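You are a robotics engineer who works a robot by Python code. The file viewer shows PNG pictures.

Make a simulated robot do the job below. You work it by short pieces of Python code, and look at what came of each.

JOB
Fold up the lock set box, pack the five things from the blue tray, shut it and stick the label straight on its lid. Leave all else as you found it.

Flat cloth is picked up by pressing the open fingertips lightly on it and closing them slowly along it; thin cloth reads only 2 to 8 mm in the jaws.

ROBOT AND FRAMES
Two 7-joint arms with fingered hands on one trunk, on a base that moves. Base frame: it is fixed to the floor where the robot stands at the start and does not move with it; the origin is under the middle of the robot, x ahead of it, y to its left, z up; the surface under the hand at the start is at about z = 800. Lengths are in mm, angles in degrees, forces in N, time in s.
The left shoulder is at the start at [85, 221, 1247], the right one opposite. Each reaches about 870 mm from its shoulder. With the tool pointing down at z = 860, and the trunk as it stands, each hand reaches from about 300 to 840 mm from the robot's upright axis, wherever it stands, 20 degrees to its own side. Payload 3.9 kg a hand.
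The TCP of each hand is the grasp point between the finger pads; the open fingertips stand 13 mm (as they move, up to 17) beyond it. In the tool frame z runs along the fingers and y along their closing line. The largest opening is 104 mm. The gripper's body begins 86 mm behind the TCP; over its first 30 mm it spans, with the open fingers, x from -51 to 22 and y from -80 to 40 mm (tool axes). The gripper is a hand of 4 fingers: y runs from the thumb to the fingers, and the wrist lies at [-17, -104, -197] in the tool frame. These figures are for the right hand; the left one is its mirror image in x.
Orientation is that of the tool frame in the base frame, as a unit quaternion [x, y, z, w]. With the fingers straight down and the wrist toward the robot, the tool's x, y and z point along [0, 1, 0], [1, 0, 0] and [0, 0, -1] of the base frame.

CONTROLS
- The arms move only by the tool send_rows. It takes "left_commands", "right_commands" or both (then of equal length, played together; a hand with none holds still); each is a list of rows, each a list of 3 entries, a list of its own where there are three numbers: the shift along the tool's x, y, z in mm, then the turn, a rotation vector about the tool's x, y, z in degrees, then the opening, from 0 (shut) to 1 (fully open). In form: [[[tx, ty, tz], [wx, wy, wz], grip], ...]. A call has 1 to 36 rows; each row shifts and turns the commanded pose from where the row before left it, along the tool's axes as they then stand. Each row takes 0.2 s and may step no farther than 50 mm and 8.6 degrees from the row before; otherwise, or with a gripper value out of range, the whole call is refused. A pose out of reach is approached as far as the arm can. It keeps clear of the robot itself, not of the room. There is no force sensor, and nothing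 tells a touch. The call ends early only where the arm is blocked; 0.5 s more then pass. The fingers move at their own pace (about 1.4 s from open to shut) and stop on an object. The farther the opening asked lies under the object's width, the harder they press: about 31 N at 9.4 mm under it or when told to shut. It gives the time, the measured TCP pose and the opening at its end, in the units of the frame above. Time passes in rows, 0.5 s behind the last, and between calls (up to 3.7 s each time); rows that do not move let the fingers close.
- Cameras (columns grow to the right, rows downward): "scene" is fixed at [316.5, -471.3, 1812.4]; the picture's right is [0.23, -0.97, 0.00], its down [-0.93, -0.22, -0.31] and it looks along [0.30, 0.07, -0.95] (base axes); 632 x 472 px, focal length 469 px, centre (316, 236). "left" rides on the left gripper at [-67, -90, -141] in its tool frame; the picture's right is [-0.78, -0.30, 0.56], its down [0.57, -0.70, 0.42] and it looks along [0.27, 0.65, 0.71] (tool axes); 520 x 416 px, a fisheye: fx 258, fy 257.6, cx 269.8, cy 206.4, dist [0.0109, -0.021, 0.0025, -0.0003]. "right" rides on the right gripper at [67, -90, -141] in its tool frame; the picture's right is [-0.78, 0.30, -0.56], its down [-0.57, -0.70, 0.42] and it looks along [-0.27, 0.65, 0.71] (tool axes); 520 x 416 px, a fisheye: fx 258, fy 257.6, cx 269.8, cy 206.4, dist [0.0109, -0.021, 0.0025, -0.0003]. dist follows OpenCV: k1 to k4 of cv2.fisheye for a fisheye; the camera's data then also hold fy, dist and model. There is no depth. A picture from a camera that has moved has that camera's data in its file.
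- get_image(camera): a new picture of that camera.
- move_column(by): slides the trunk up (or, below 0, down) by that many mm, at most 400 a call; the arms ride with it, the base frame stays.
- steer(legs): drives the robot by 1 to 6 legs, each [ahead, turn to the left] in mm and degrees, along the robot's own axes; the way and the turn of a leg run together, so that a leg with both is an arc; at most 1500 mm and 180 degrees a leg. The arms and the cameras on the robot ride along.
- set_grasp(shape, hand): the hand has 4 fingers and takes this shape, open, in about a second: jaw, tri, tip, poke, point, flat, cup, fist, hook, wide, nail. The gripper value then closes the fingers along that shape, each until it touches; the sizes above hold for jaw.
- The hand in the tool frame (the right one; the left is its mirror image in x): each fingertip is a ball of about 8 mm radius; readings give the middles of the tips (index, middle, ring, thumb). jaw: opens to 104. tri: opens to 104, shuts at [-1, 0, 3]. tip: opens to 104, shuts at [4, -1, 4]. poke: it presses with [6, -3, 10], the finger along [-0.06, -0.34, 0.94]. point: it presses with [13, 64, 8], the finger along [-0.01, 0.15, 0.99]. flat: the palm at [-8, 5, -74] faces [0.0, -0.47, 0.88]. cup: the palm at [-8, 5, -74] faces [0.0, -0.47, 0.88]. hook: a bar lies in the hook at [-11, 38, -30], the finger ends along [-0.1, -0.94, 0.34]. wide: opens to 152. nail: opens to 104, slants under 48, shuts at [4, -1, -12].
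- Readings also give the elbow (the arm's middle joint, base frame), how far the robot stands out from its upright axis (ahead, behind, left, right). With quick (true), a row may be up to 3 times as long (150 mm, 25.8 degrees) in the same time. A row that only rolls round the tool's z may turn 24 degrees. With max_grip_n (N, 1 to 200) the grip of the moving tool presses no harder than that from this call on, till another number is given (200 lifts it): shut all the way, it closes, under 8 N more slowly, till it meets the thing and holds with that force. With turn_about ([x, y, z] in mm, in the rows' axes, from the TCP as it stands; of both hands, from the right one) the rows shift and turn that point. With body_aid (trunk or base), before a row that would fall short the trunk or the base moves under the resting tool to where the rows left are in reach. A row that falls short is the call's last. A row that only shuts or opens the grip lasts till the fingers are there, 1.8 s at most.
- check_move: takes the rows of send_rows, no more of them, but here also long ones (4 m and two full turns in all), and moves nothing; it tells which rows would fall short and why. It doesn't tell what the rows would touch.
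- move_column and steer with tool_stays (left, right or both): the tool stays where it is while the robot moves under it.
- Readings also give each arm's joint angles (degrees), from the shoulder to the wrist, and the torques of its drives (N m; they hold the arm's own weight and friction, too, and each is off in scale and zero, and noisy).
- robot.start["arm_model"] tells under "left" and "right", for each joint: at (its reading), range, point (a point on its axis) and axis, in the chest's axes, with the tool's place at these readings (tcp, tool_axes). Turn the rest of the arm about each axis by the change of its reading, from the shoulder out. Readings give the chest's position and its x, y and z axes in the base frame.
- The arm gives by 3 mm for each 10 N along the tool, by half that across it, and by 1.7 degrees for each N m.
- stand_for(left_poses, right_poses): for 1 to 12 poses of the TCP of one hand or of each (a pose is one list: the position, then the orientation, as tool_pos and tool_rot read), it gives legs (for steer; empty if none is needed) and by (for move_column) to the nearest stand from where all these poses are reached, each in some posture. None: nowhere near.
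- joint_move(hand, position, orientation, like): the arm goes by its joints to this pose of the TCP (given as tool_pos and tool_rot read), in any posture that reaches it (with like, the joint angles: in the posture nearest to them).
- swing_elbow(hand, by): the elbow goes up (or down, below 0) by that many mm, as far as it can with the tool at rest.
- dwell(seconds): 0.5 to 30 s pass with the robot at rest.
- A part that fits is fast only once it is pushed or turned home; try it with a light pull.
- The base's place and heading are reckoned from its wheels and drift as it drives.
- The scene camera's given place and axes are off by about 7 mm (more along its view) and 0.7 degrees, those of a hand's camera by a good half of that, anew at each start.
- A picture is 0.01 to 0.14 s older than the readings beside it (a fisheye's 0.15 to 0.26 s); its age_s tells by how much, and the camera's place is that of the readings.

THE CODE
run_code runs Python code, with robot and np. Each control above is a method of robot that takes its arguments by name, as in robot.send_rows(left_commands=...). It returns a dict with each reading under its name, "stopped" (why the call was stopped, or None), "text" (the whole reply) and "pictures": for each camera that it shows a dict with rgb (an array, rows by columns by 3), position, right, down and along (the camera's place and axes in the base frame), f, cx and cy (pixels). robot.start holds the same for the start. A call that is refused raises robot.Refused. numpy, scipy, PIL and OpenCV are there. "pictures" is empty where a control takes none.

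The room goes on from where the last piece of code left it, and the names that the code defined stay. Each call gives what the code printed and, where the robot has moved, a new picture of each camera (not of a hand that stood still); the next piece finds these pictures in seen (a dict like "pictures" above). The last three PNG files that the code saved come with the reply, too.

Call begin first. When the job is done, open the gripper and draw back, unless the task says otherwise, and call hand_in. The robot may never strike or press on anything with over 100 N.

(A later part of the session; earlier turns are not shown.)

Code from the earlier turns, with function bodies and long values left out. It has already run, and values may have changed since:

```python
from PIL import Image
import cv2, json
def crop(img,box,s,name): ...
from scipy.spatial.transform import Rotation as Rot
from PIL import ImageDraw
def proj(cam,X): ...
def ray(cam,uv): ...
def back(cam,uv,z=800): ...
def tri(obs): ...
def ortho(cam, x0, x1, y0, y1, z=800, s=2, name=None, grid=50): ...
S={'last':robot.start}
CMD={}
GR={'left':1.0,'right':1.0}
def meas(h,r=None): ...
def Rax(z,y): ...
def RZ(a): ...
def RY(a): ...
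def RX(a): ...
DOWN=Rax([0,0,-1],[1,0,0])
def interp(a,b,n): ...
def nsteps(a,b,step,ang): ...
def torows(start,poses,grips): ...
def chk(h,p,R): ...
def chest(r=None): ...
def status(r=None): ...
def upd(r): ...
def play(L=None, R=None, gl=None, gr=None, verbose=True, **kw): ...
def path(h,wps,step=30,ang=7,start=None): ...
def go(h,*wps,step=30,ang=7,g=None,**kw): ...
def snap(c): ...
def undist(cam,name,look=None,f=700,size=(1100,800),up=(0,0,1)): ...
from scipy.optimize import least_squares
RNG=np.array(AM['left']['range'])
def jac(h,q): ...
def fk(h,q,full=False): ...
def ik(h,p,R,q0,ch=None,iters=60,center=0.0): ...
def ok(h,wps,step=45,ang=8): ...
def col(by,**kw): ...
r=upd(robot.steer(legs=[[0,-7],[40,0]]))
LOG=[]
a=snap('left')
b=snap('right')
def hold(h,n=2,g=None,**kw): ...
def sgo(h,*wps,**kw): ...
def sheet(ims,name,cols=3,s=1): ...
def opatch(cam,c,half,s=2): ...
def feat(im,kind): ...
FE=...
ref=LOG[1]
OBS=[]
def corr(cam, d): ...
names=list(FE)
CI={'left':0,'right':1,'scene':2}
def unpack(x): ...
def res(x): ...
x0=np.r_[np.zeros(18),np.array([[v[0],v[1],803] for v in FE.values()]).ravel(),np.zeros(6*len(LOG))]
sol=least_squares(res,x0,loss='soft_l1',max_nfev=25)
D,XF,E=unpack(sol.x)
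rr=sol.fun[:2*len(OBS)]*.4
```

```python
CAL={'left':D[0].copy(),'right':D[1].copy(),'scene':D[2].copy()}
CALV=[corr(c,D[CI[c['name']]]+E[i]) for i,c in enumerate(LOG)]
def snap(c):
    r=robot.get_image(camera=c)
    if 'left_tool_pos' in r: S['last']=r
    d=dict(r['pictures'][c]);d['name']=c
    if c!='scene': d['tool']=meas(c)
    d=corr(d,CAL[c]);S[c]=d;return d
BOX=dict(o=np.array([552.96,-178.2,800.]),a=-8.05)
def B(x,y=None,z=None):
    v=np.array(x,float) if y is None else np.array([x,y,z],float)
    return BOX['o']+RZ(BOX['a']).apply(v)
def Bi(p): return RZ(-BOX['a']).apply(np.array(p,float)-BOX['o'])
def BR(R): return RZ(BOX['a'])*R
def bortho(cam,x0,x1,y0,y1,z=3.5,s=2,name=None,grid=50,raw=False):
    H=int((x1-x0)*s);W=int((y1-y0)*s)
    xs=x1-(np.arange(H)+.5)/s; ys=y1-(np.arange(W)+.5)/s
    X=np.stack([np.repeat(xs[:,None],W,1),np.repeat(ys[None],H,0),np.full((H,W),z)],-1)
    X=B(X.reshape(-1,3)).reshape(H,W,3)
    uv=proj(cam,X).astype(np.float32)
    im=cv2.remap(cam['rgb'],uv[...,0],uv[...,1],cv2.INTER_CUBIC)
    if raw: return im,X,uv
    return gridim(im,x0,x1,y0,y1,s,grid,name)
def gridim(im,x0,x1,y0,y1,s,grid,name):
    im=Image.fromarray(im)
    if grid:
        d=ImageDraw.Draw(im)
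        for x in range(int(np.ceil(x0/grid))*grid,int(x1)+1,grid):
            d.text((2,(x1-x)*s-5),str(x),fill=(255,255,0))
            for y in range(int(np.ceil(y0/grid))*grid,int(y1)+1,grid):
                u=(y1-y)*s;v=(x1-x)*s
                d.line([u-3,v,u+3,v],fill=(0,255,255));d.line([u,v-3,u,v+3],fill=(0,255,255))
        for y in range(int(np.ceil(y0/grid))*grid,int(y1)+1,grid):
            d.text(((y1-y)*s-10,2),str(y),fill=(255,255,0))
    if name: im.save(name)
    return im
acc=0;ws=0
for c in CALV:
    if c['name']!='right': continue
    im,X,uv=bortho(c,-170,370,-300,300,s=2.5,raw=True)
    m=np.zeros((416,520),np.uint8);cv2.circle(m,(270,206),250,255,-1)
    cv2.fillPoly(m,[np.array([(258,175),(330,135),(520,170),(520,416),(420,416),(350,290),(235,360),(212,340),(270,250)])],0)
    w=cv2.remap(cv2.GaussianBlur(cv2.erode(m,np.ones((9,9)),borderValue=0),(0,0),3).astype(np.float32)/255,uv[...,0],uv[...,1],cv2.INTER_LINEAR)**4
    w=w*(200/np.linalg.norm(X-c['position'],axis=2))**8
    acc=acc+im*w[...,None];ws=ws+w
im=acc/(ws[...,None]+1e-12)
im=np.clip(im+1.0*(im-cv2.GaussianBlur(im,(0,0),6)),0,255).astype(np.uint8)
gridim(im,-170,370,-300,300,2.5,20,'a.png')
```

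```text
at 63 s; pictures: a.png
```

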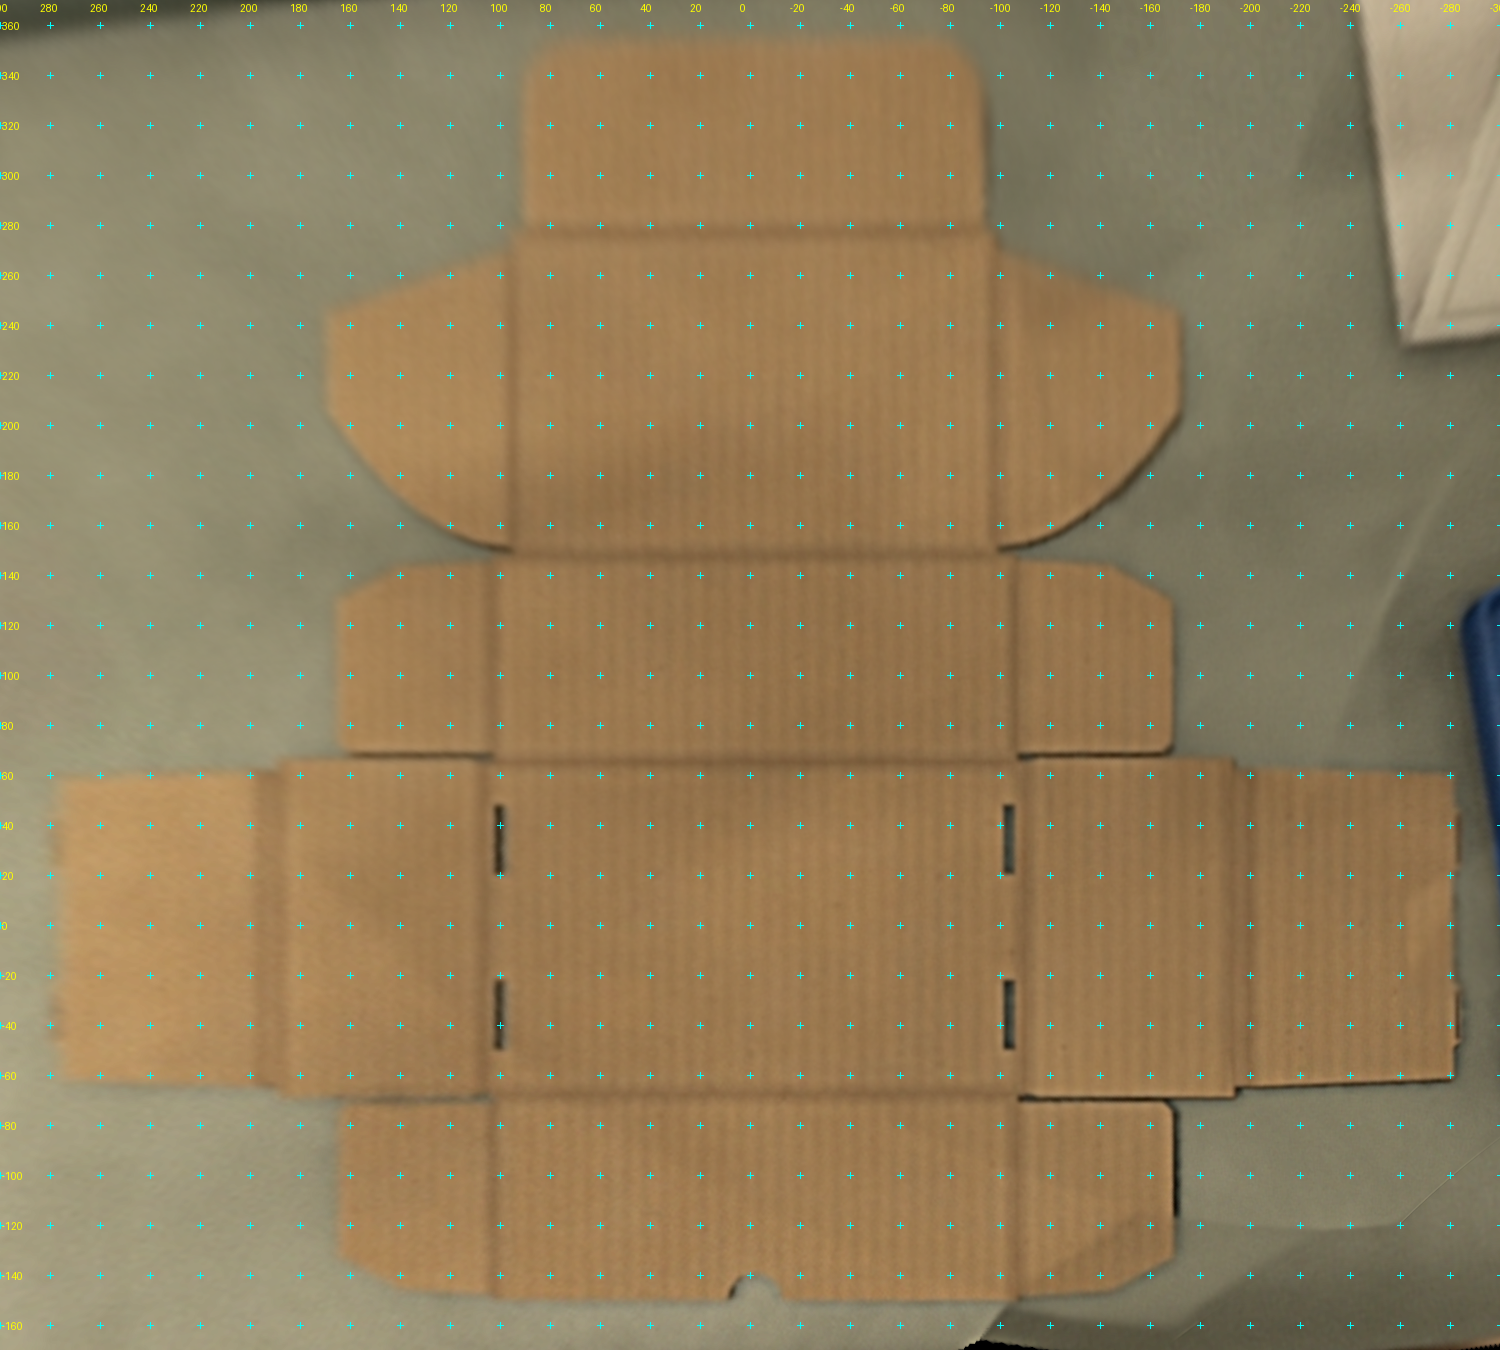

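```python
BOX['o']=B(-0.8,-1.7,0)
def shape(h,s):
    r=upd(robot.set_grasp(shape=s,hand=h));GR[h]=1.0;print(h,s,r[h+'_finger_gap'],r[h+'_fingertips']);return r
sgo('right',([600,-300,1000],DOWN),step=30,verbose=False)
shape('right','nail')
RL=RZ(-50)*RY(-35)*DOWN
# left camera ~170 mm from right fingertips
pc=np.array([590,-120,1030]);pl=pc-RL.apply([-67,-90,-141]);print(pl)
RL=RZ(-30)*RY(-30)*DOWN;pl=pc-RL.apply([-67,-90,-141]);print(pl)
sgo('left',(pl,RL),step=25,ang=6)
ims=[]
for g in (1,0.7,0.45,0.2,0):
    hold('right',3,g=g,verbose=False);hold('right',2,verbose=False);r=S['last'];print(g,r['right_finger_gap'],r['right_fingertips'])
    c=snap('left');ims.append(undist(c,None,[600,-300,1020],f=600,size=(520,480))['rgb'])
sheet(ims,'a.png',3)
```

```text
right nail 98.7 [[11.5, 58.0, 3.1], [-11.2, -3.0, -43.9], [-30.4, -7.5, -48.5], [-0.6, -60.3, 1.2]]
[ 740.7  -195.36  966.12]
[ 752.05 -136.2   952.89]
left p [ 751.6 -134.2  955.3] err [-0.45  2.    2.41] aerr [-0.25 -0.16 -0.27] gap 103.6 q [32, 31, -50, 77, 2, -16, 48]
right p [ 598.  -298.   998.7] err [-2.   2.  -1.3] aerr [-0.32 -0.16 -0.  ] gap 98.0 q [30, 43, -50, 116, 18, -78, 63]
t 69.9 stopped None
1 98.0 [[11.5, 58.0, 3.1], [-11.8, -3.4, -45.5], [-29.9, -7.3, -53.4], [-0.6, -60.3, 1.2]]
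0.7 73.3 [[11.3, 43.4, 4.0], [-10.8, -3.0, -45.3], [-29.9, -7.3, -53.4], [-0.1, -45.5, 3.6]]
0.45 47.3 [[9.9, 30.2, -11.6], [-10.9, -3.2, -45.4], [-29.9, -7.3, -53.4], [1.8, -31.1, -12.9]]
0.2 20.9 [[8.7, 17.8, -11.8], [-10.6, -3.2, -45.7], [-29.9, -7.3, -53.4], [-0.2, -19.1, -13.0]]
0 0.1 [[6.2, 0.7, -12.7], [-11.0, -2.8, -52.0], [-30.9, -5.9, -59.4], [-2.5, -4.2, -13.6]]
at 81 s; pictures: scene, right, left, a.png
```

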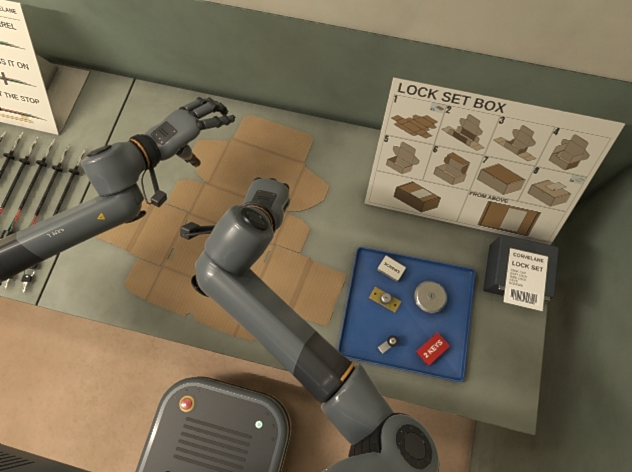

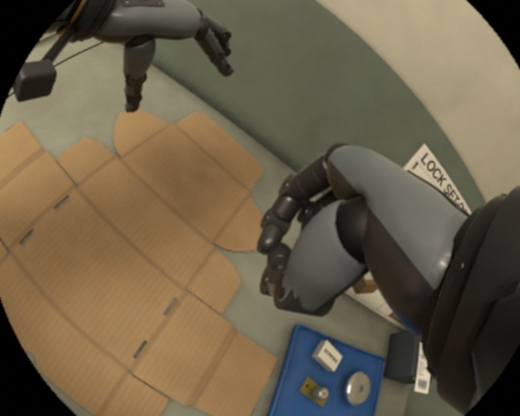

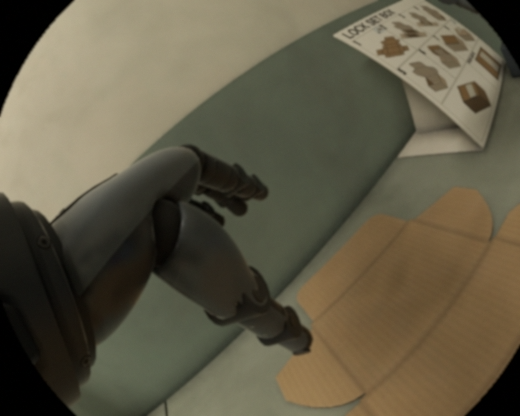

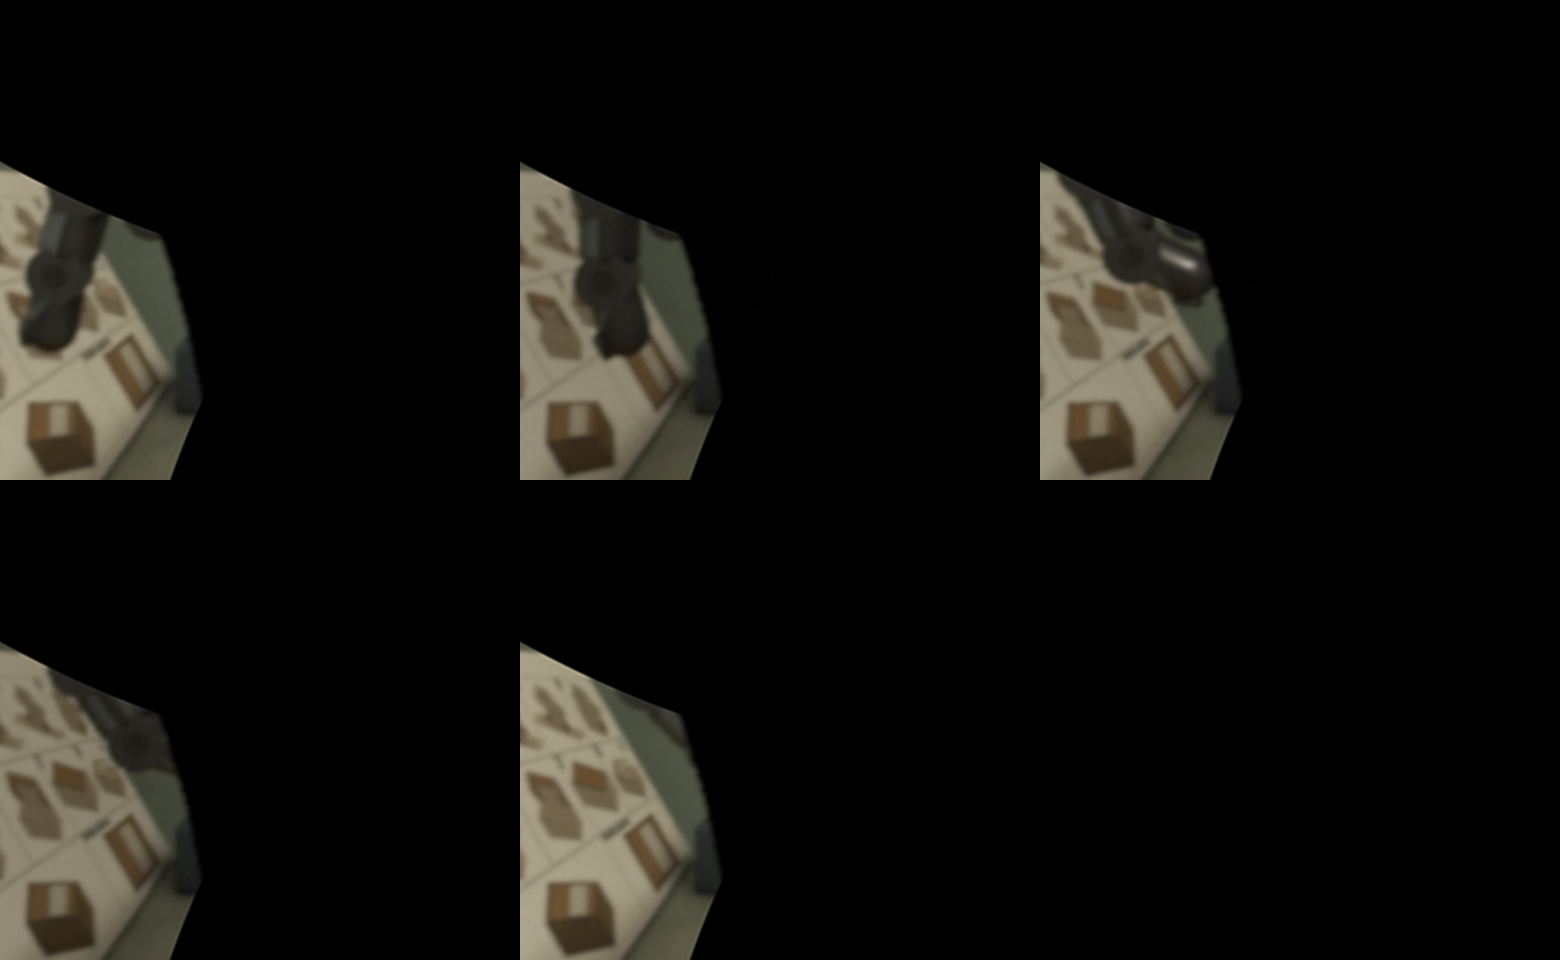

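```python
RL=RZ(-60)*RY(-35)*DOWN
pc=np.array([480,-90,1050]);pl=pc-RL.apply([-67,-90,-141]);print(pl)
sgo('right',([600,-330,1000],RZ(25)*DOWN),step=30,verbose=False,g=0.45)
sgo('left',(pl,RL),step=25,ang=6)
def tview(cam,h,name=None,lim=(-130,130,-170,30),s=3,x=0,grid=20):
    # view of the tool's y-z plane; y to the left, z down
    p,R=meas(h);y0,y1,z0,z1=lim
    ys=y1-(np.arange(int((y1-y0)*s))+.5)/s;zs=z0+(np.arange(int((z1-z0)*s))+.5)/s
    Y,Z=np.meshgrid(ys,zs);X=np.stack([np.full_like(Y,x),Y,Z],-1)
    uv=proj(cam,p+X@R.as_matrix().T).astype(np.float32)
    im=cv2.remap(cam['rgb'],uv[...,0],uv[...,1],cv2.INTER_CUBIC)
    im=(255*(im/255.)**0.6).astype(np.uint8)
    im=Image.fromarray(im);d=ImageDraw.Draw(im)
    for z in range(int(np.ceil(z0/grid))*grid,z1+1,grid):
        d.text((2,(z-z0)*s-5),str(z),fill=(255,255,0))
        for y in range(int(np.ceil(y0/grid))*grid,y1+1,grid):
            u=(y1-y)*s;v=(z-z0)*s;d.line([u-2,v,u+2,v],fill=(0,255,255));d.line([u,v-2,u,v+2],fill=(0,255,255))
            if z==int(np.ceil(z0/grid))*grid: d.text((u-8,2),str(y),fill=(255,255,0))
    for t in S['last'][h+'_fingertips']:
        u=(y1-t[1])*s;v=(t[2]-z0)*s;d.ellipse([u-2,v-2,u+2,v+2],fill=(255,0,0))
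    if name: im.save(name)
    return im
c=snap('left');p,R=meas('right');print(R.inv().apply(c['position']-p))
tview(c,'right','a.png',x=5)
```

```text
[ 615.32 -190.39  986.12]
left p [ 613.  -189.8  987.5] err [-2.32  0.59  1.38] aerr [-0.17 -0.06  0.02] gap 103.6 q [36, 52, -68, 99, 9, 4, 46]
right p [ 599.3 -328.6 1000.4] err [-0.7  1.4  0.4] aerr [-0.06 -0.1  -0.09] gap 47.9 q [29, 55, -46, 117, 38, -60, 35]
t 86.6 stopped None
[266.06 -11.11 -49.45]
at 87 s; pictures: scene, right, left, a.png
```

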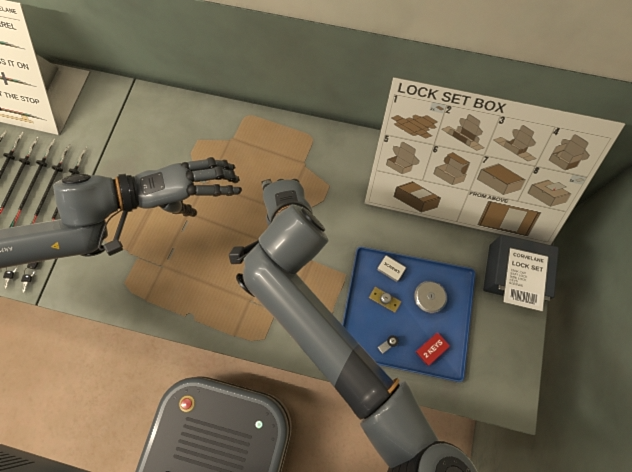

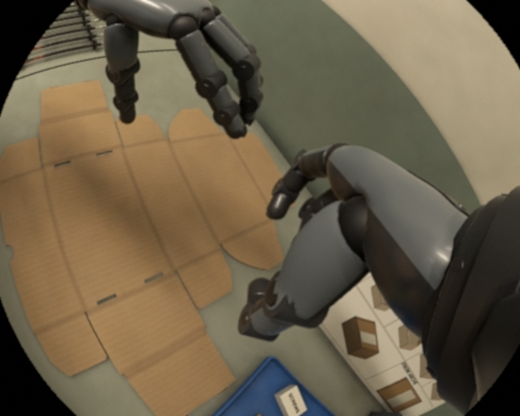

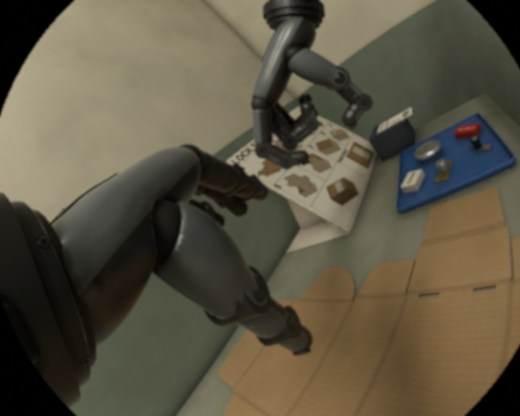

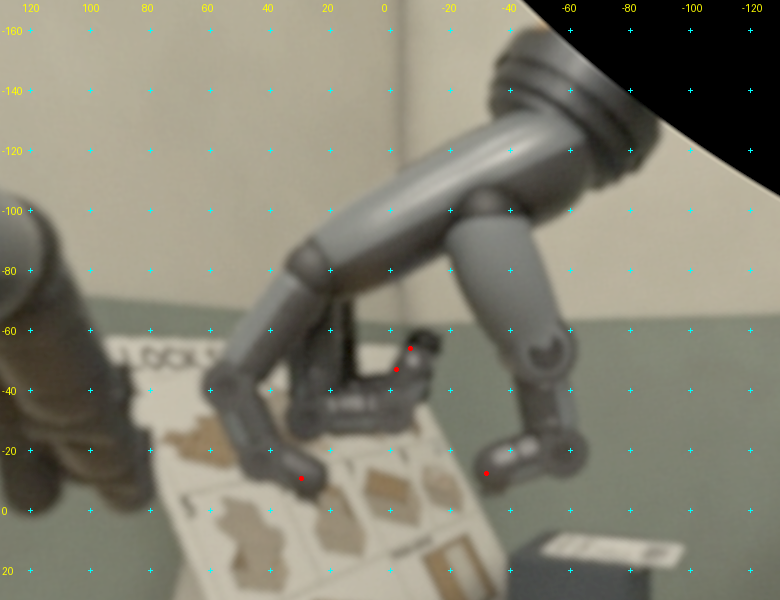

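```python
shape('left','fist')
sgo('right',([610,-350,990],RZ(25)*DOWN),step=30,verbose=False,g=1)
ims=[];TIPS={}
for sh,gs in [('jaw',(1,.5,0)),('tip',(.3,0)),('poke',(1,0)),('point',(1,0)),('flat',(1,)),('hook',(1,)),('wide',(1,))]:
    shape('right',sh)
    for g in gs:
        hold('right',3,g=g,verbose=False);hold('right',2,verbose=False);r=S['last'];print(sh,g,r['right_finger_gap'],r['right_fingertips']);TIPS[sh,g]=np.array(r['right_fingertips'])
        c=snap('left');im=tview(c,'right',None,lim=(-100,125,-150,25),s=2,x=5);ImageDraw.Draw(im).text((30,30),f'{sh} {g}',fill=(255,0,0));ims.append(im)
sheet(ims,'a.png',3)
```

```text
left fist 0.0 [[-8.9, -3.9, -50.0], [11.1, -8.1, -50.1], [29.6, -10.3, -57.4], [-28.1, 27.5, -14.9]]
right jaw 100.3 [[11.6, 58.2, 4.0], [-11.1, 54.2, 3.8], [-33.8, 53.9, 2.0], [-0.4, -60.2, 0.6]]
jaw 1 96.3 [[12.0, 57.4, 3.2], [-11.7, 60.5, 3.7], [-35.0, 59.4, 0.1], [-0.4, -60.2, 0.6]]
jaw 0.5 51.7 [[10.2, 32.8, 4.0], [-11.0, 33.6, 3.9], [-32.0, 34.3, 0.5], [0.2, -35.4, 2.9]]
jaw 0 0.0 [[7.3, 3.4, 4.7], [-10.9, 2.1, 4.1], [-30.0, 4.9, 0.9], [-1.3, -2.3, 0.5]]
right tip 93.8 [[12.3, 54.0, 5.1], [-10.5, -4.2, -44.3], [-30.5, -7.8, -52.3], [-1.5, -53.1, 3.2]]
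tip 0.3 30.8 [[9.5, 22.3, 3.8], [-11.5, -4.2, -46.3], [-30.2, -7.3, -54.8], [0.3, -24.5, 2.9]]
tip 0 0.0 [[6.0, -12.3, -3.1], [-11.6, 1.8, -52.2], [-29.9, -5.0, -63.8], [-4.6, 9.1, -5.6]]
right poke 0.0 [[6.3, -3.3, 1.0], [-11.5, -2.8, -43.5], [-30.1, -7.2, -51.4], [17.9, 4.1, -32.9]]
poke 1 0.0 [[7.2, 0.7, 3.1], [-10.8, -2.8, -45.3], [-30.8, -7.4, -54.4], [7.2, -4.2, -40.2]]
poke 0 0.0 [[7.2, 0.7, 3.1], [-10.8, -2.8, -45.3], [-30.8, -7.4, -54.4], [7.2, -4.2, -40.2]]
right point 0.0 [[13.5, 66.2, -1.8], [-11.7, -8.1, -50.1], [-30.3, -11.2, -54.8], [19.8, 32.0, -27.0]]
point 1 0.0 [[13.1, 62.8, 0.1], [-10.5, -7.3, -55.8], [-30.4, -10.2, -60.8], [17.1, 30.1, -26.4]]
point 0 0.0 [[13.1, 62.8, 0.1], [-10.5, -7.3, -55.8], [-30.4, -10.2, -60.8], [17.1, 30.1, -26.4]]
right flat 96.1 [[15.8, 91.6, -21.2], [-11.1, 97.4, -11.1], [-37.4, 88.3, -14.9], [42.9, 55.0, -46.0]]
flat 1 96.1 [[16.1, 95.3, -24.4], [-11.1, 106.1, -20.5], [-39.7, 97.2, -22.5], [41.8, 55.9, -46.6]]
right hook 39.9 [[10.6, 34.3, -15.0], [-11.3, 42.8, -8.6], [-32.7, 36.8, -13.0], [49.1, 48.6, -42.8]]
hook 1 39.9 [[10.4, 33.9, -16.0], [-11.5, 37.2, -8.1], [-33.0, 32.2, -14.8], [50.4, 47.9, -40.7]]
right wide 144.7 [[14.9, 81.1, -13.7], [-10.7, 78.8, -12.2], [-36.5, 78.7, -13.3], [7.2, -79.2, -8.7]]
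wide 1 151.4 [[15.7, 81.6, -14.6], [-11.2, 83.7, -12.6], [-37.4, 83.8, -16.9], [0.7, -83.9, -13.8]]
at 119 s; pictures: scene, right, left, a.png
```

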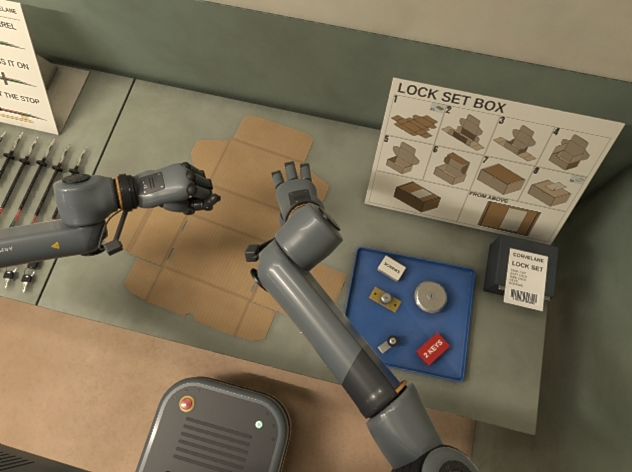

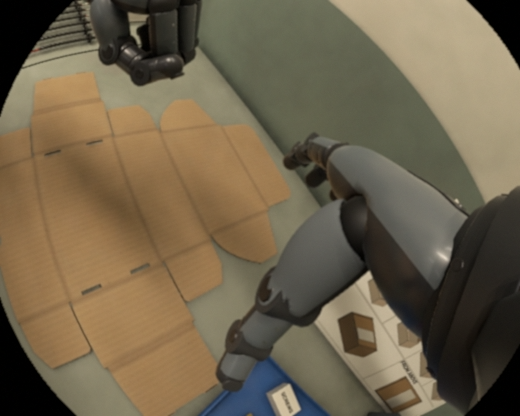

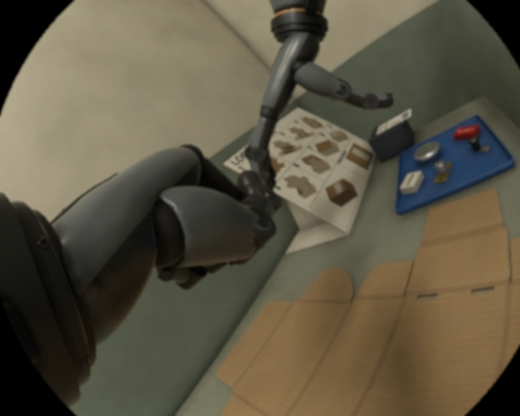

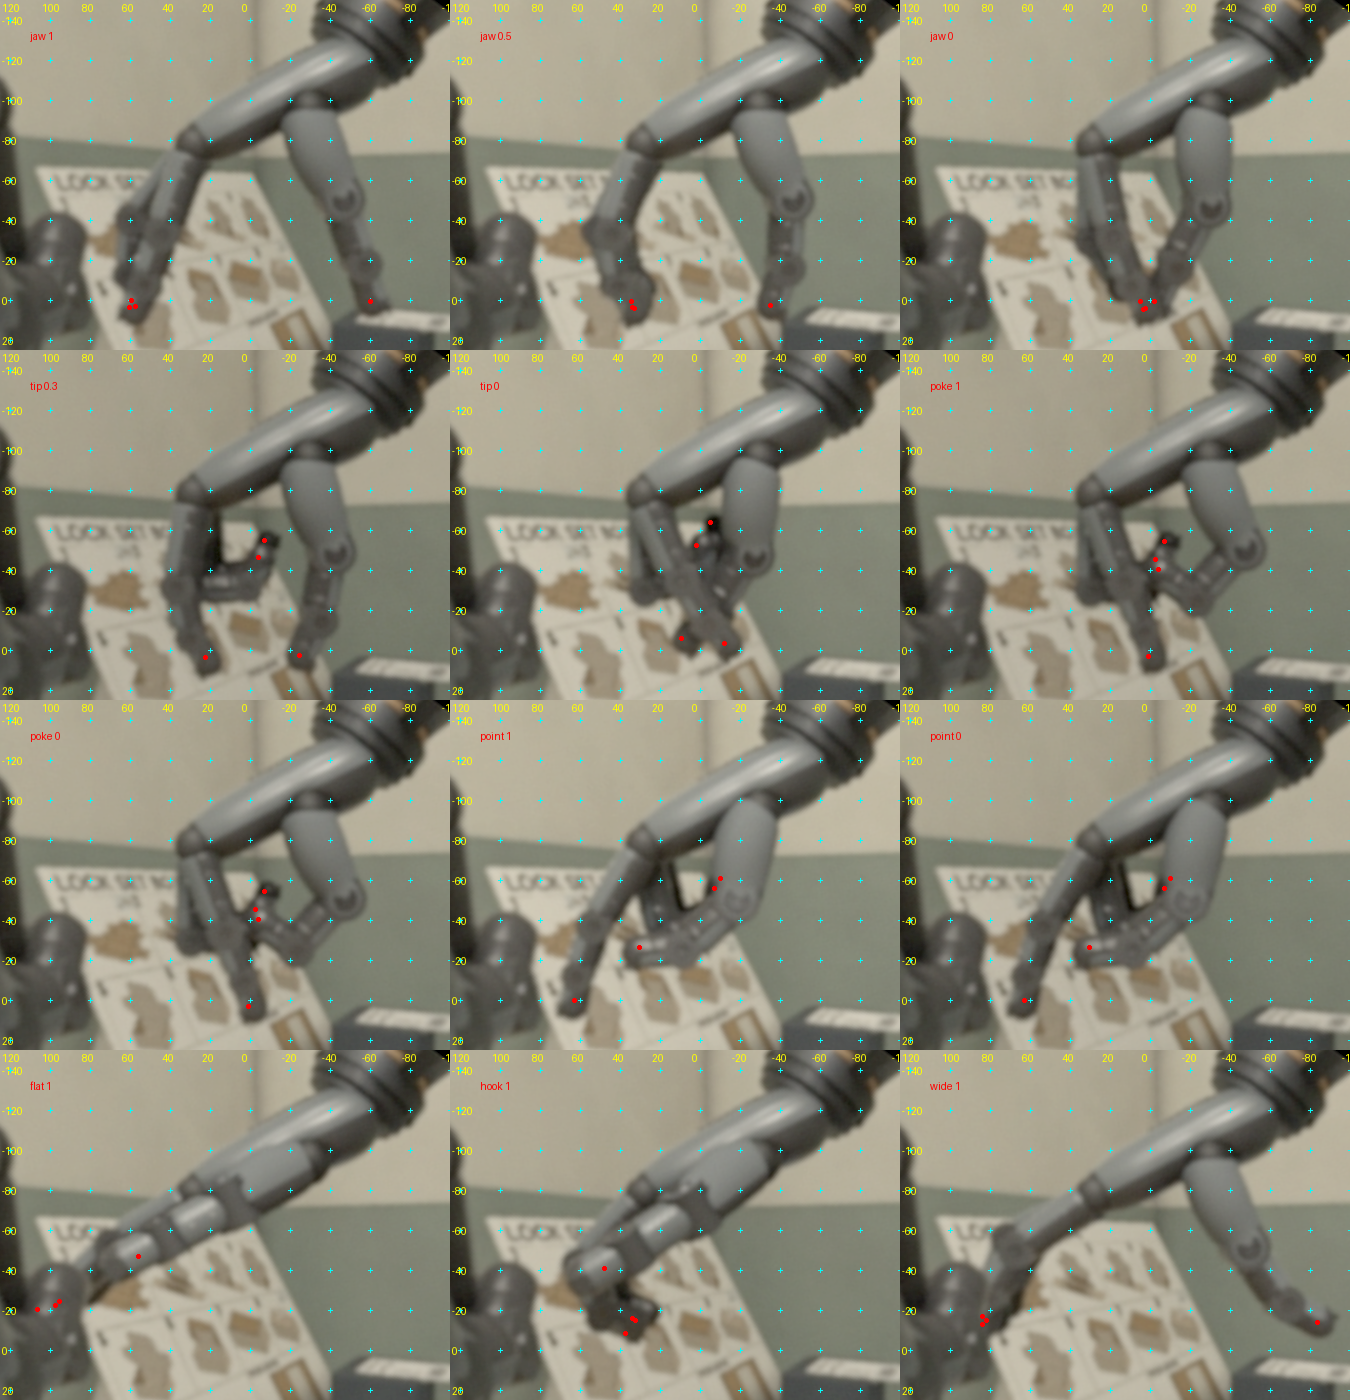

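```python
# ---- blank model (box frame; mid-plane z=2)
ZM=2.0
def _sym(pts): return pts+[(x,-y) for x,y in pts[::-1]]
PAN={ # name:(parent, hinge point, hinge axis (positive = folds up/inward), polygon)
'base':(None,None,None,_sym([(-66.7,108.3),(66.7,108.3)])),
'f':('base',(-66.7,0),(0,1),[(-66.7,104.5),(-148.5,104.5),(-148.5,10),(-139,0),(-148.5,-10),(-148.5,-104.5),(-66.7,-104.5)]),
'b':('base',(66.7,0),(0,-1),_sym([(66.7,104.5),(149,104.5)])),
'lid':('b',(149,0),(0,-1),_sym([(149,96.5),(278,96.5)])),
'tuck':('lid',(278,0),(0,-1),_sym([(278,92),(340,91),(352,87),(356,78)]))}
for s_,n in ((1,'l'),(-1,'r')):
    PAN['ef'+n]=('f',(0,s_*104.5),(s_,0),[(-70,s_*104.5),(-70,s_*167),(-132,s_*167),(-145,s_*143),(-147,s_*104.5)])
    PAN['eb'+n]=('b',(0,s_*104.5),(s_,0),[(70,s_*104.5),(70,s_*167),(132,s_*167),(145,s_*143),(147,s_*104.5)])
    PAN['w'+n]=('lid',(0,s_*96.5),(s_,0),[(151,s_*96.5),(156,s_*117),(170,s_*141),(187,s_*157),(206,s_*171),(246,s_*171),(271,s_*96.5)])
    PAN['s'+n]=('base',(0,s_*108.3),(s_,0),[(-68,s_*108.3),(-68,s_*191.5),(68,s_*191.5),(68,s_*108.3)])
    PAN['p'+n]=('s'+n,(0,s_*191.5),(s_,0),[(-64,s_*191.5),(-64,s_*199.5),(64,s_*199.5),(64,s_*191.5)])
    PAN['i'+n]=('p'+n,(0,s_*199.5),(s_,0),[(-64,s_*199.5),(-61,s_*279.5),(61,s_*279.5),(64,s_*199.5)])
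ANG={k:0. for k in PAN}
def ptf(ang):
    T={'base':(np.eye(3),np.zeros(3))}
    for k,(par,hp,ax,poly) in PAN.items():
        if par is None: continue
        R0,t0=T[par];R=Rot.from_rotvec(np.radians(ang.get(k,0))*np.array([ax[0],ax[1],0.])).as_matrix();p=np.array([hp[0],hp[1],ZM])
        T[k]=(R0@R,t0+R0@(p-R@p))
    return T
def pp(k,x,y,dz=0,ang=None):
    R,t=ptf(ang or ANG)[k];return R@np.array([x,y,ZM+dz])+t
def polys(ang):
    T=ptf(ang);return {k:np.array([[x,y,ZM] for x,y in PAN[k][3]])@T[k][0].T+T[k][1] for k in PAN}
def overlay(cam,ang=None,name=None,box=None,s=2,pts=None,gamma=1):
    rgb=cam['rgb'];box=box or (0,0,rgb.shape[1],rgb.shape[0])
    if gamma!=1: rgb=(255*(rgb/255.)**gamma).astype(np.uint8)
    im=Image.fromarray(rgb).crop(box);im=im.resize((int(im.width*s),int(im.height*s)),Image.BICUBIC);d=ImageDraw.Draw(im)
    f=lambda X:(proj(cam,X)+.5-np.array(box[:2]))*s
    if ang is not False:
      for k,P_ in polys(ang or ANG).items():
        Q=np.concatenate([np.linspace(P_[i],P_[(i+1)%len(P_)],8) for i in range(len(P_))])
        d.line([tuple(u) for u in f(B(Q))],fill=(0,255,255),width=1)
    for X in pts if pts is not None else []:
        u=f(X);d.ellipse([u[0]-2,u[1]-2,u[0]+2,u[1]+2],fill=(255,0,0))
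    if name: im.save(name)
    return im
# ---- hand model (right hand, tool frame): capsules
def handcaps(sh,g=1):
    C=[((-17,-104,-197),(-17,-104,-197),52,'wrist'),((-17,-90,-178),(-17,-68,-149),38,'flange'),((67,-90,-141),(67,-96,-148),24,'cam'),((60,-95,-145),(0,-80,-160),12,'bracket')]
    for x in (8,-13,-36): C.append(((x*.6-6,-45,-118),(x,27,-78),14,'palm'))
    def fing(x0,ch,x1,n):
        pts=[(x0,27,-78)]+[(x0+(x1-x0)*(i+1)/len(ch),y,z) for i,(y,z) in enumerate(ch)]
        for i in range(len(pts)-1): C.append((pts[i],pts[i+1],9 if i<len(pts)-2 else 8,n))
    def thumb(ch):
        pts=[(12,-32,-98)]+ch
        for i in range(len(pts)-1): C.append((pts[i],pts[i+1],(14,10,8)[i],'thumb'))
    li=lambda a,b,c:[tuple(np.array([np.interp(g,[0,.5,1],[u[j],v[j],w[j]]) for j in range(len(u))])) for u,v,w in zip(a,b,c)]
    cur=[(26,-33),(0,-32),(-5,-48)]
    if sh in('jaw','tri','tip'):
        ch=li([(20,-35),(12,-11),(7,4)],[(38,-35),(39,-11),(33,4)],[(43,-37),(53,-14),(59,3)])
        fing(12,ch,7+5*g,'index')
        ch2=li([(28,-37),(18,-13),(7,4)],[(50,-39),(44,-14),(34,4)],[(57,-42),(62,-16),(60,4)])
        fing(-11,ch2 if sh!='tip' else cur,-11,'middle');fing(-33,[(y,z-4) for y,z in (ch2 if sh=='jaw' else cur)],-30-5*g,'ring')
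        thumb(li([(10,-36,-46),(3,-17,-15),(0,-8,3)],[(8,-46,-49),(3,-39,-16),(0,-35,3)],[(8,-47,-50),(3,-57,-17),(0,-60,1)]))
    elif sh=='nail':
        ch=li([(38,-35),(22,-16),(6,-12)],[(54,-41),(44,-17),(31,-11.5)],[(54,-41),(44,-17),(31,-11.5)])
        fing(12,ch,9,'index');fing(-11,cur,-11,'middle');fing(-33,[(y,z-4) for y,z in cur],-30,'ring')
        thumb(li([(8,-42,-50),(3,-28,-19),(0,-6,-13)],[(8,-52,-53),(3,-56,-20),(1,-32,-13)],[(8,-52,-53),(3,-56,-20),(1,-32,-13)]))
    elif sh=='poke':
        fing(12,[(13,-36),(4,-13),(0,2)],7,'index');fing(-11,cur,-11,'middle');fing(-33,[(y,z-4) for y,z in cur],-30,'ring');thumb([(8,-48,-50),(7,-24,-27),(7,-4,-40)])
    elif sh in('point','fist'):
        if sh=='point': fing(12,[(52,-40),(61,-16),(63,0)],13,'index')
        else: fing(12,cur,9,'index')
        c2=[(16,-35),(-6,-38),(-8,-55)]
        fing(-11,c2,-11,'middle');fing(-33,[(y,z-4) for y,z in c2],-30,'ring');thumb([(18,-20,-48),(20,8,-25),(18,30,-26)] if sh=='point' else [(20,-20,-48),(26,6,-22),(28,28,-15)])
    elif sh=='flat':
        fing(12,[(63,-52),(82,-36),(95,-24)],16,'index');fing(-11,[(68,-53),(90,-35),(106,-20)],-11,'middle');fing(-33,[(63,-52),(83,-35),(97,-22)],-40,'ring');thumb([(32,4,-76),(38,34,-59),(42,56,-46)])
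    elif sh=='wide':
        fing(12,[(66,-52),(77,-29),(82,-14)],15,'index');fing(-11,[(68,-52),(80,-29),(84,-12)],-11,'middle');fing(-33,[(66,-55),(78,-32),(84,-16)],-37,'ring');thumb([(8,-47,-50),(3,-65,-23),(0,-84,-13)])
    elif sh=='hook':
        for x,n in((12,'index'),(-11,'middle'),(-33,'ring')): fing(x,[(58,-42),(50,-18),(35,-13)],x,n)
        thumb([(34,2,-76),(44,30,-57),(50,48,-41)])
    return C
_HS={}
def hsph(h,sh,g=1):
    key=(h,sh,round(g,2))
    if key not in _HS:
        P_=[];r=[];n=[]
        for a,b,rad,nm in handcaps(sh,g):
            a=np.array(a,float);b=np.array(b,float);k=max(2,int(np.linalg.norm(b-a)/6)+1)
            for q in np.linspace(a,b,k): P_.append(q);r.append(rad);n.append(nm)
        P_=np.array(P_)
        if h=='left': P_[:,0]*=-1
        _HS[key]=(P_,np.array(r),np.array(n))
    return _HS[key]
def hworld(h,pose,sh,g=1):
    P_,r,n=hsph(h,sh,g);return pose[0]+pose[1].apply(P_),r,n
def hh(poseL,shL,gL,poseR,shR,gR):
    a,ra,na=hworld('left',poseL,shL,gL);b,rb,nb=hworld('right',poseR,shR,gR)
    Dm=np.linalg.norm(a[:,None]-b[None],axis=2)-ra[:,None]-rb[None];i,j=np.unravel_index(Dm.argmin(),Dm.shape)
    return round(float(Dm[i,j]),1),str(na[i]),str(nb[j])
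def pdist(X,k,T):
    R,t=T[k];L=(X-t)@R;poly=np.array(PAN[k][3],float);a=poly;b=np.roll(poly,-1,0);q=L[:,None,:2]
    u=np.clip(((q-a)*(b-a)).sum(2)/((b-a)**2).sum(1),0,1);de=np.linalg.norm(q-a-u[...,None]*(b-a),axis=2).min(1)
    cr=((a[:,1]>q[...,1])!=(b[:,1]>q[...,1]))&(q[...,0]<(b[:,0]-a[:,0])*(q[...,1]-a[:,1])/(b[:,1]-a[:,1]+1e-9)+a[:,0])
    de[cr.sum(1)%2==1]=0
    return np.hypot(de,L[:,2]-ZM)-1.5
def hp(h,pose,sh,g,ang=None,lim=6):
    X,r,n=hworld(h,pose,sh,g);Xb=Bi(X);T=ptf(ang or ANG);out=[]
    for k in PAN:
        d=pdist(Xb,k,T)-r
        for nm in dict.fromkeys(n[d<lim]): out.append(f'{nm}-{k}:{d[n==nm].min():.0f}')
    d=Xb[:,2]-r
    for nm in dict.fromkeys(n[d<lim]): out.append(f'{nm}-table:{d[n==nm].min():.0f}')
    return out
def iktrack(h,T,q0=None):
    q=np.array(q0 if q0 is not None else S['last'][h+'_joint angles'],float);worst=0;mm=999
    for p,R in T:
        q,e,pts=ik(h,p,R,q,iters=14,center=.1);worst=max(worst,e);mm=min(mm,np.minimum(q-RNG[:,0],RNG[:,1]-q).min())
    return round(worst,1),round(mm),np.round(q).astype(int).tolist(),pts[3].round()
def at(pt_tool,pw,R): return (np.array(pw,float)-R.apply(pt_tool),R)
SH={'left':'fist','right':'wide'}
def shape(h,s):
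    r=upd(robot.set_grasp(shape=s,hand=h));GR[h]=1.0;SH[h]=s;return r
def tips(h):
    p,R=meas(h);return Bi(p+R.apply(np.array(S['last'][h+'_fingertips'])))
shape('right','nail');shape('left','poke')
sgo('right',(B(-80,-190,170),BR(DOWN)),step=30,verbose=False,g=.42)
RLh=BR(RZ(-70)*RY(-20)*DOWN)
sgo('left',at([-7,0,2],B(0,70,120),RLh),at([-7,0,2],B(0,70,30),RLh),step=25)
print(tips('left'))
overlay(snap('scene'),None,'a.png',box=(80,100,370,360),s=3)
```

```text
left p [ 565.  -108.9  831.4] err [-3.44 -0.56 -0.48] aerr [-0.25 -0.16 -0.15] gap 0.0 q [48, 50, -97, 76, 5, 28, 47]
right p [ 446.5 -355.7  969. ] err [ 0.39  1.   -1.  ] aerr [-0.16  0.01 -0.14] gap 42.8 q [1, 56, -48, 140, -1, -80, 74]
t 125.8 stopped None
[[ -2.7   68.7   28.51]
 [  7.21  94.04  72.69]
 [ 23.07 105.43  79.07]
 [ -9.99  85.73  68.48]]
at 126 s; pictures: scene, right, left, a.png
```

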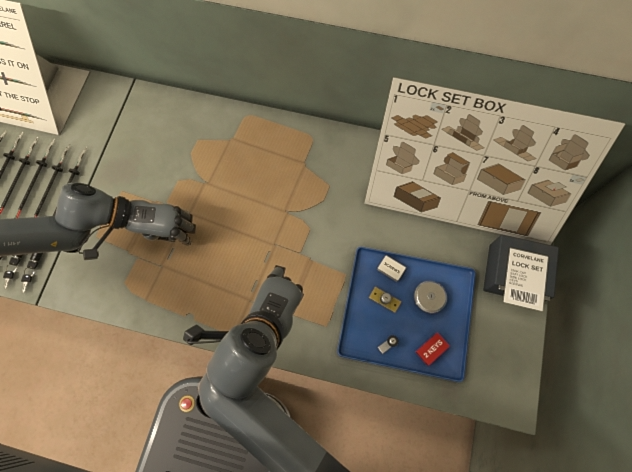

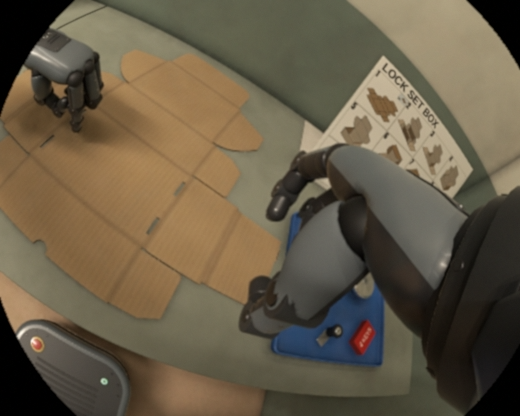

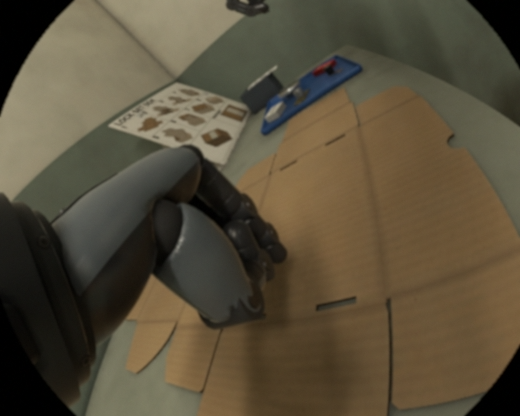

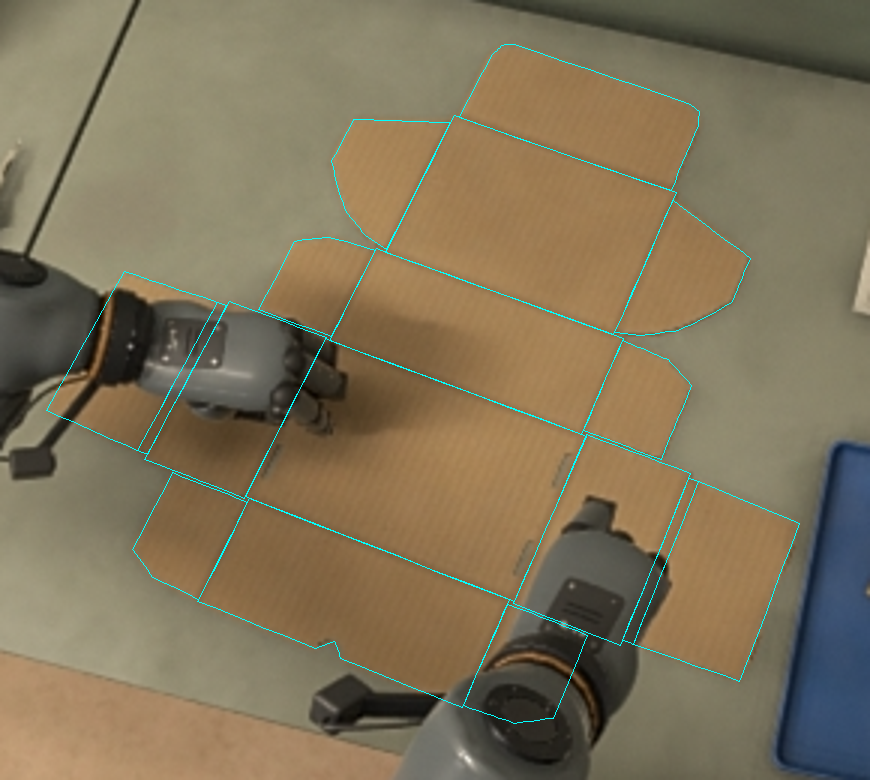

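```python
CMD['left']=(CMD['left'][0]+[-1.9,.7,.4],CMD['left'][1]);CMD['right']=(CMD['right'][0]+[-.9,1.4,-.6],CMD['right'][1])
def settle(h,n=1):
    tg=CMD[h]
    for i in range(n):
        p,R=meas(h);e=p-tg[0]
        if np.linalg.norm(e)<0.5 : break
        if np.linalg.norm(e)>6: print('big err',e);break
        go(h,(tg[0]-e,tg[1]),verbose=False);CMD[h]=tg
def rel(h,d,**kw):
    return go(h,CMD[h][0]+RZ(BOX['a']).apply(d),**kw)
def tq(h): return np.array(S['last'][h+'_joint torques'])
def wrench(h,dt):
    p,R,J,pts=jac(h,S['last'][h+'_joint angles']);c0,A=chest()
    F=np.linalg.lstsq(J[:3].T/1000,dt,rcond=None)[0];return -A@F
RLh=BR(RZ(-80)*RY(-20)*DOWN)
sgo('left',at([-7,0,2],B(42,60,20),RLh),step=15,verbose=False);settle('left')
t0=tq('left')
for i in range(8):
    rel('left',[0,0,-1.5],verbose=False)
    print(round(20-1.5*(i+1),1),meas('left')[0]-CMD['left'][0],tips('left')[0],S['last']['left_fingertips'][0],wrench('left',tq('left')-t0))
```

```text
18.5 [ 1.01  0.62 -0.18] [43.49 60.38 17.32] [-6.5, 0.1, 3.1] [-0.72  0.9   0.93]
17.0 [ 0.91 -0.18 -0.48] [43.5  59.58 15.52] [-6.5, 0.1, 3.1] [-0.87  1.02  0.85]
15.5 [ 0.91 -1.78 -1.58] [43.72 57.99 12.92] [-6.5, 0.1, 3.1] [-0.65  0.82  1.27]
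14.0 [ 0.71 -1.58 -0.28] [43.5  58.16 12.72] [-6.5, 0.1, 3.1] [-0.15  0.74  0.31]
12.5 [ 0.91 -1.48 -0.08] [43.68 58.29 11.42] [-6.5, 0.1, 3.1] [-1.18  1.38  1.5 ]
11.0 [ 1.31 -1.28  0.92] [44.31 57.68 11.12] [-6.4, 1.0, 3.2] [ 0.53 -0.05  1.01]
9.5 [ 0.91 -3.88  0.92] [43.05 56.23  9.35] [-7.4, -0.4, 3.0] [-1.05  1.37  5.78]
8.0 [ 0.91 -4.08  2.32] [43.07 56.04  9.25] [-7.4, -0.4, 3.0] [-1.55  1.39  8.42]
at 132 s; pictures: scene, left
```

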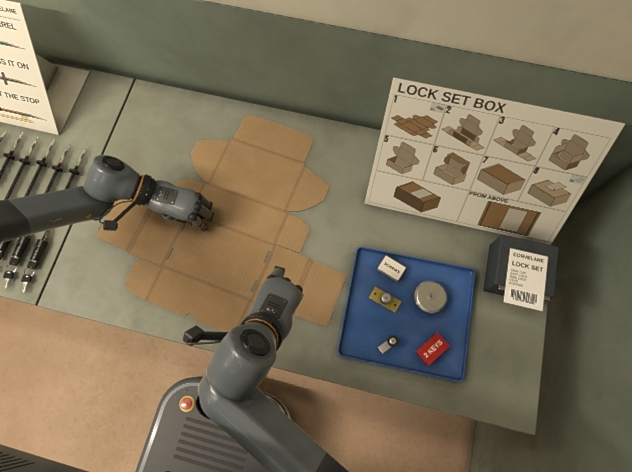

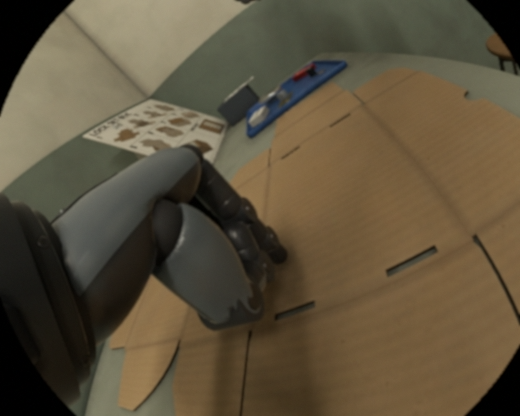

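```python
def touch(h,d=(0,0,-1),step=1.0,n=15,thr=2.5,k=0,verbose=True):
    hold(h,1,verbose=False);t0=tq(h);d=np.array(d,float)
    for i in range(n):
        rel(h,d*step,verbose=False)
        F=RZ(-BOX['a']).apply(wrench(h,tq(h)-t0))
        if verbose: print(i,Bi(CMD[h][0]),meas(h)[0]-CMD[h][0],tips(h)[k],F)
        if -F@d>thr: return True
    return False
Rr=BR(RZ(8)*RY(-5)*DOWN)
hold('right',2,g=.44,verbose=False)
th=np.array(S['last']['right_fingertips'][3]);print(S['last']['right_fingertips'])
pose=at(th,B(-168,-45,15),Rr)
print(hh(CMD['left'],'poke',1,pose,'nail',.44),hp('right',pose,'nail',.44),iktrack('right',path('right',[pose])))
sgo('right',at(th,B(-168,-45,60),Rr),pose,step=20);settle('right')
touch('right',k=3,n=10)
c=snap('left');_=undist(c,'a.png',B(-150,-45,15),f=1400,size=(800,500))
c=snap('right');_=undist(c,'b.png',B(-150,-45,15),f=1000,size=(800,500))
```

```text
[[10.2, 29.3, -11.4], [-11.8, -2.3, -45.6], [-29.8, -6.7, -54.4], [-0.3, -30.9, -13.0]]
(134.9, 'index', 'index') [] (np.float64(0.0), 8, [1, 27, -70, 102, -33, -66, 82], array([ 119., -510., 1055.]))
left p [ 609.7 -129.2  812.1] err [ 0.81 -3.88  2.22] aerr [-0.17  0.02  0.14] gap 0.0 q [54, 32, -105, 45, 6, 48, 50]
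right p [ 410.5 -203.   806.1] err [-0.7  -2.47  1.36] aerr [-0.08  0.06 -0.03] gap 44.9 q [6, 30, -74, 104, -30, -69, 87]
t 136.6 stopped None
0 [-136.44  -40.26    3.74] [0.1  1.03 1.36] [-168.04  -43.9    15.39] [-0.2  -1.24  0.27]
1 [-136.44  -40.26    2.74] [0.5  1.43 0.96] [-167.7   -43.45   13.99] [-1.45 -2.2   2.06]
2 [-136.44  -40.26    1.74] [ 0.1   1.23 -1.54] [-168.07  -43.73   10.49] [-0.65 -1.71  2.47]
3 [-136.44  -40.26    0.74] [-0.1   1.33 -0.64] [-168.28  -43.66   10.39] [-0.44 -1.39  1.26]
4 [-136.44  -40.26   -0.26] [0.8  1.23 0.06] [-167.38  -43.6    10.09] [-0.18 -1.74  2.17]
5 [-136.44  -40.26   -1.26] [-0.5   1.53  0.06] [-168.7   -43.52    9.09] [ 0.73  0.63 -0.3 ]
6 [-136.44  -40.26   -2.26] [-0.7   1.53  0.86] [-168.91  -43.52    8.89] [ 0.09 -1.77  2.76]
at 142 s; pictures: scene, right, a.png, b.png
```

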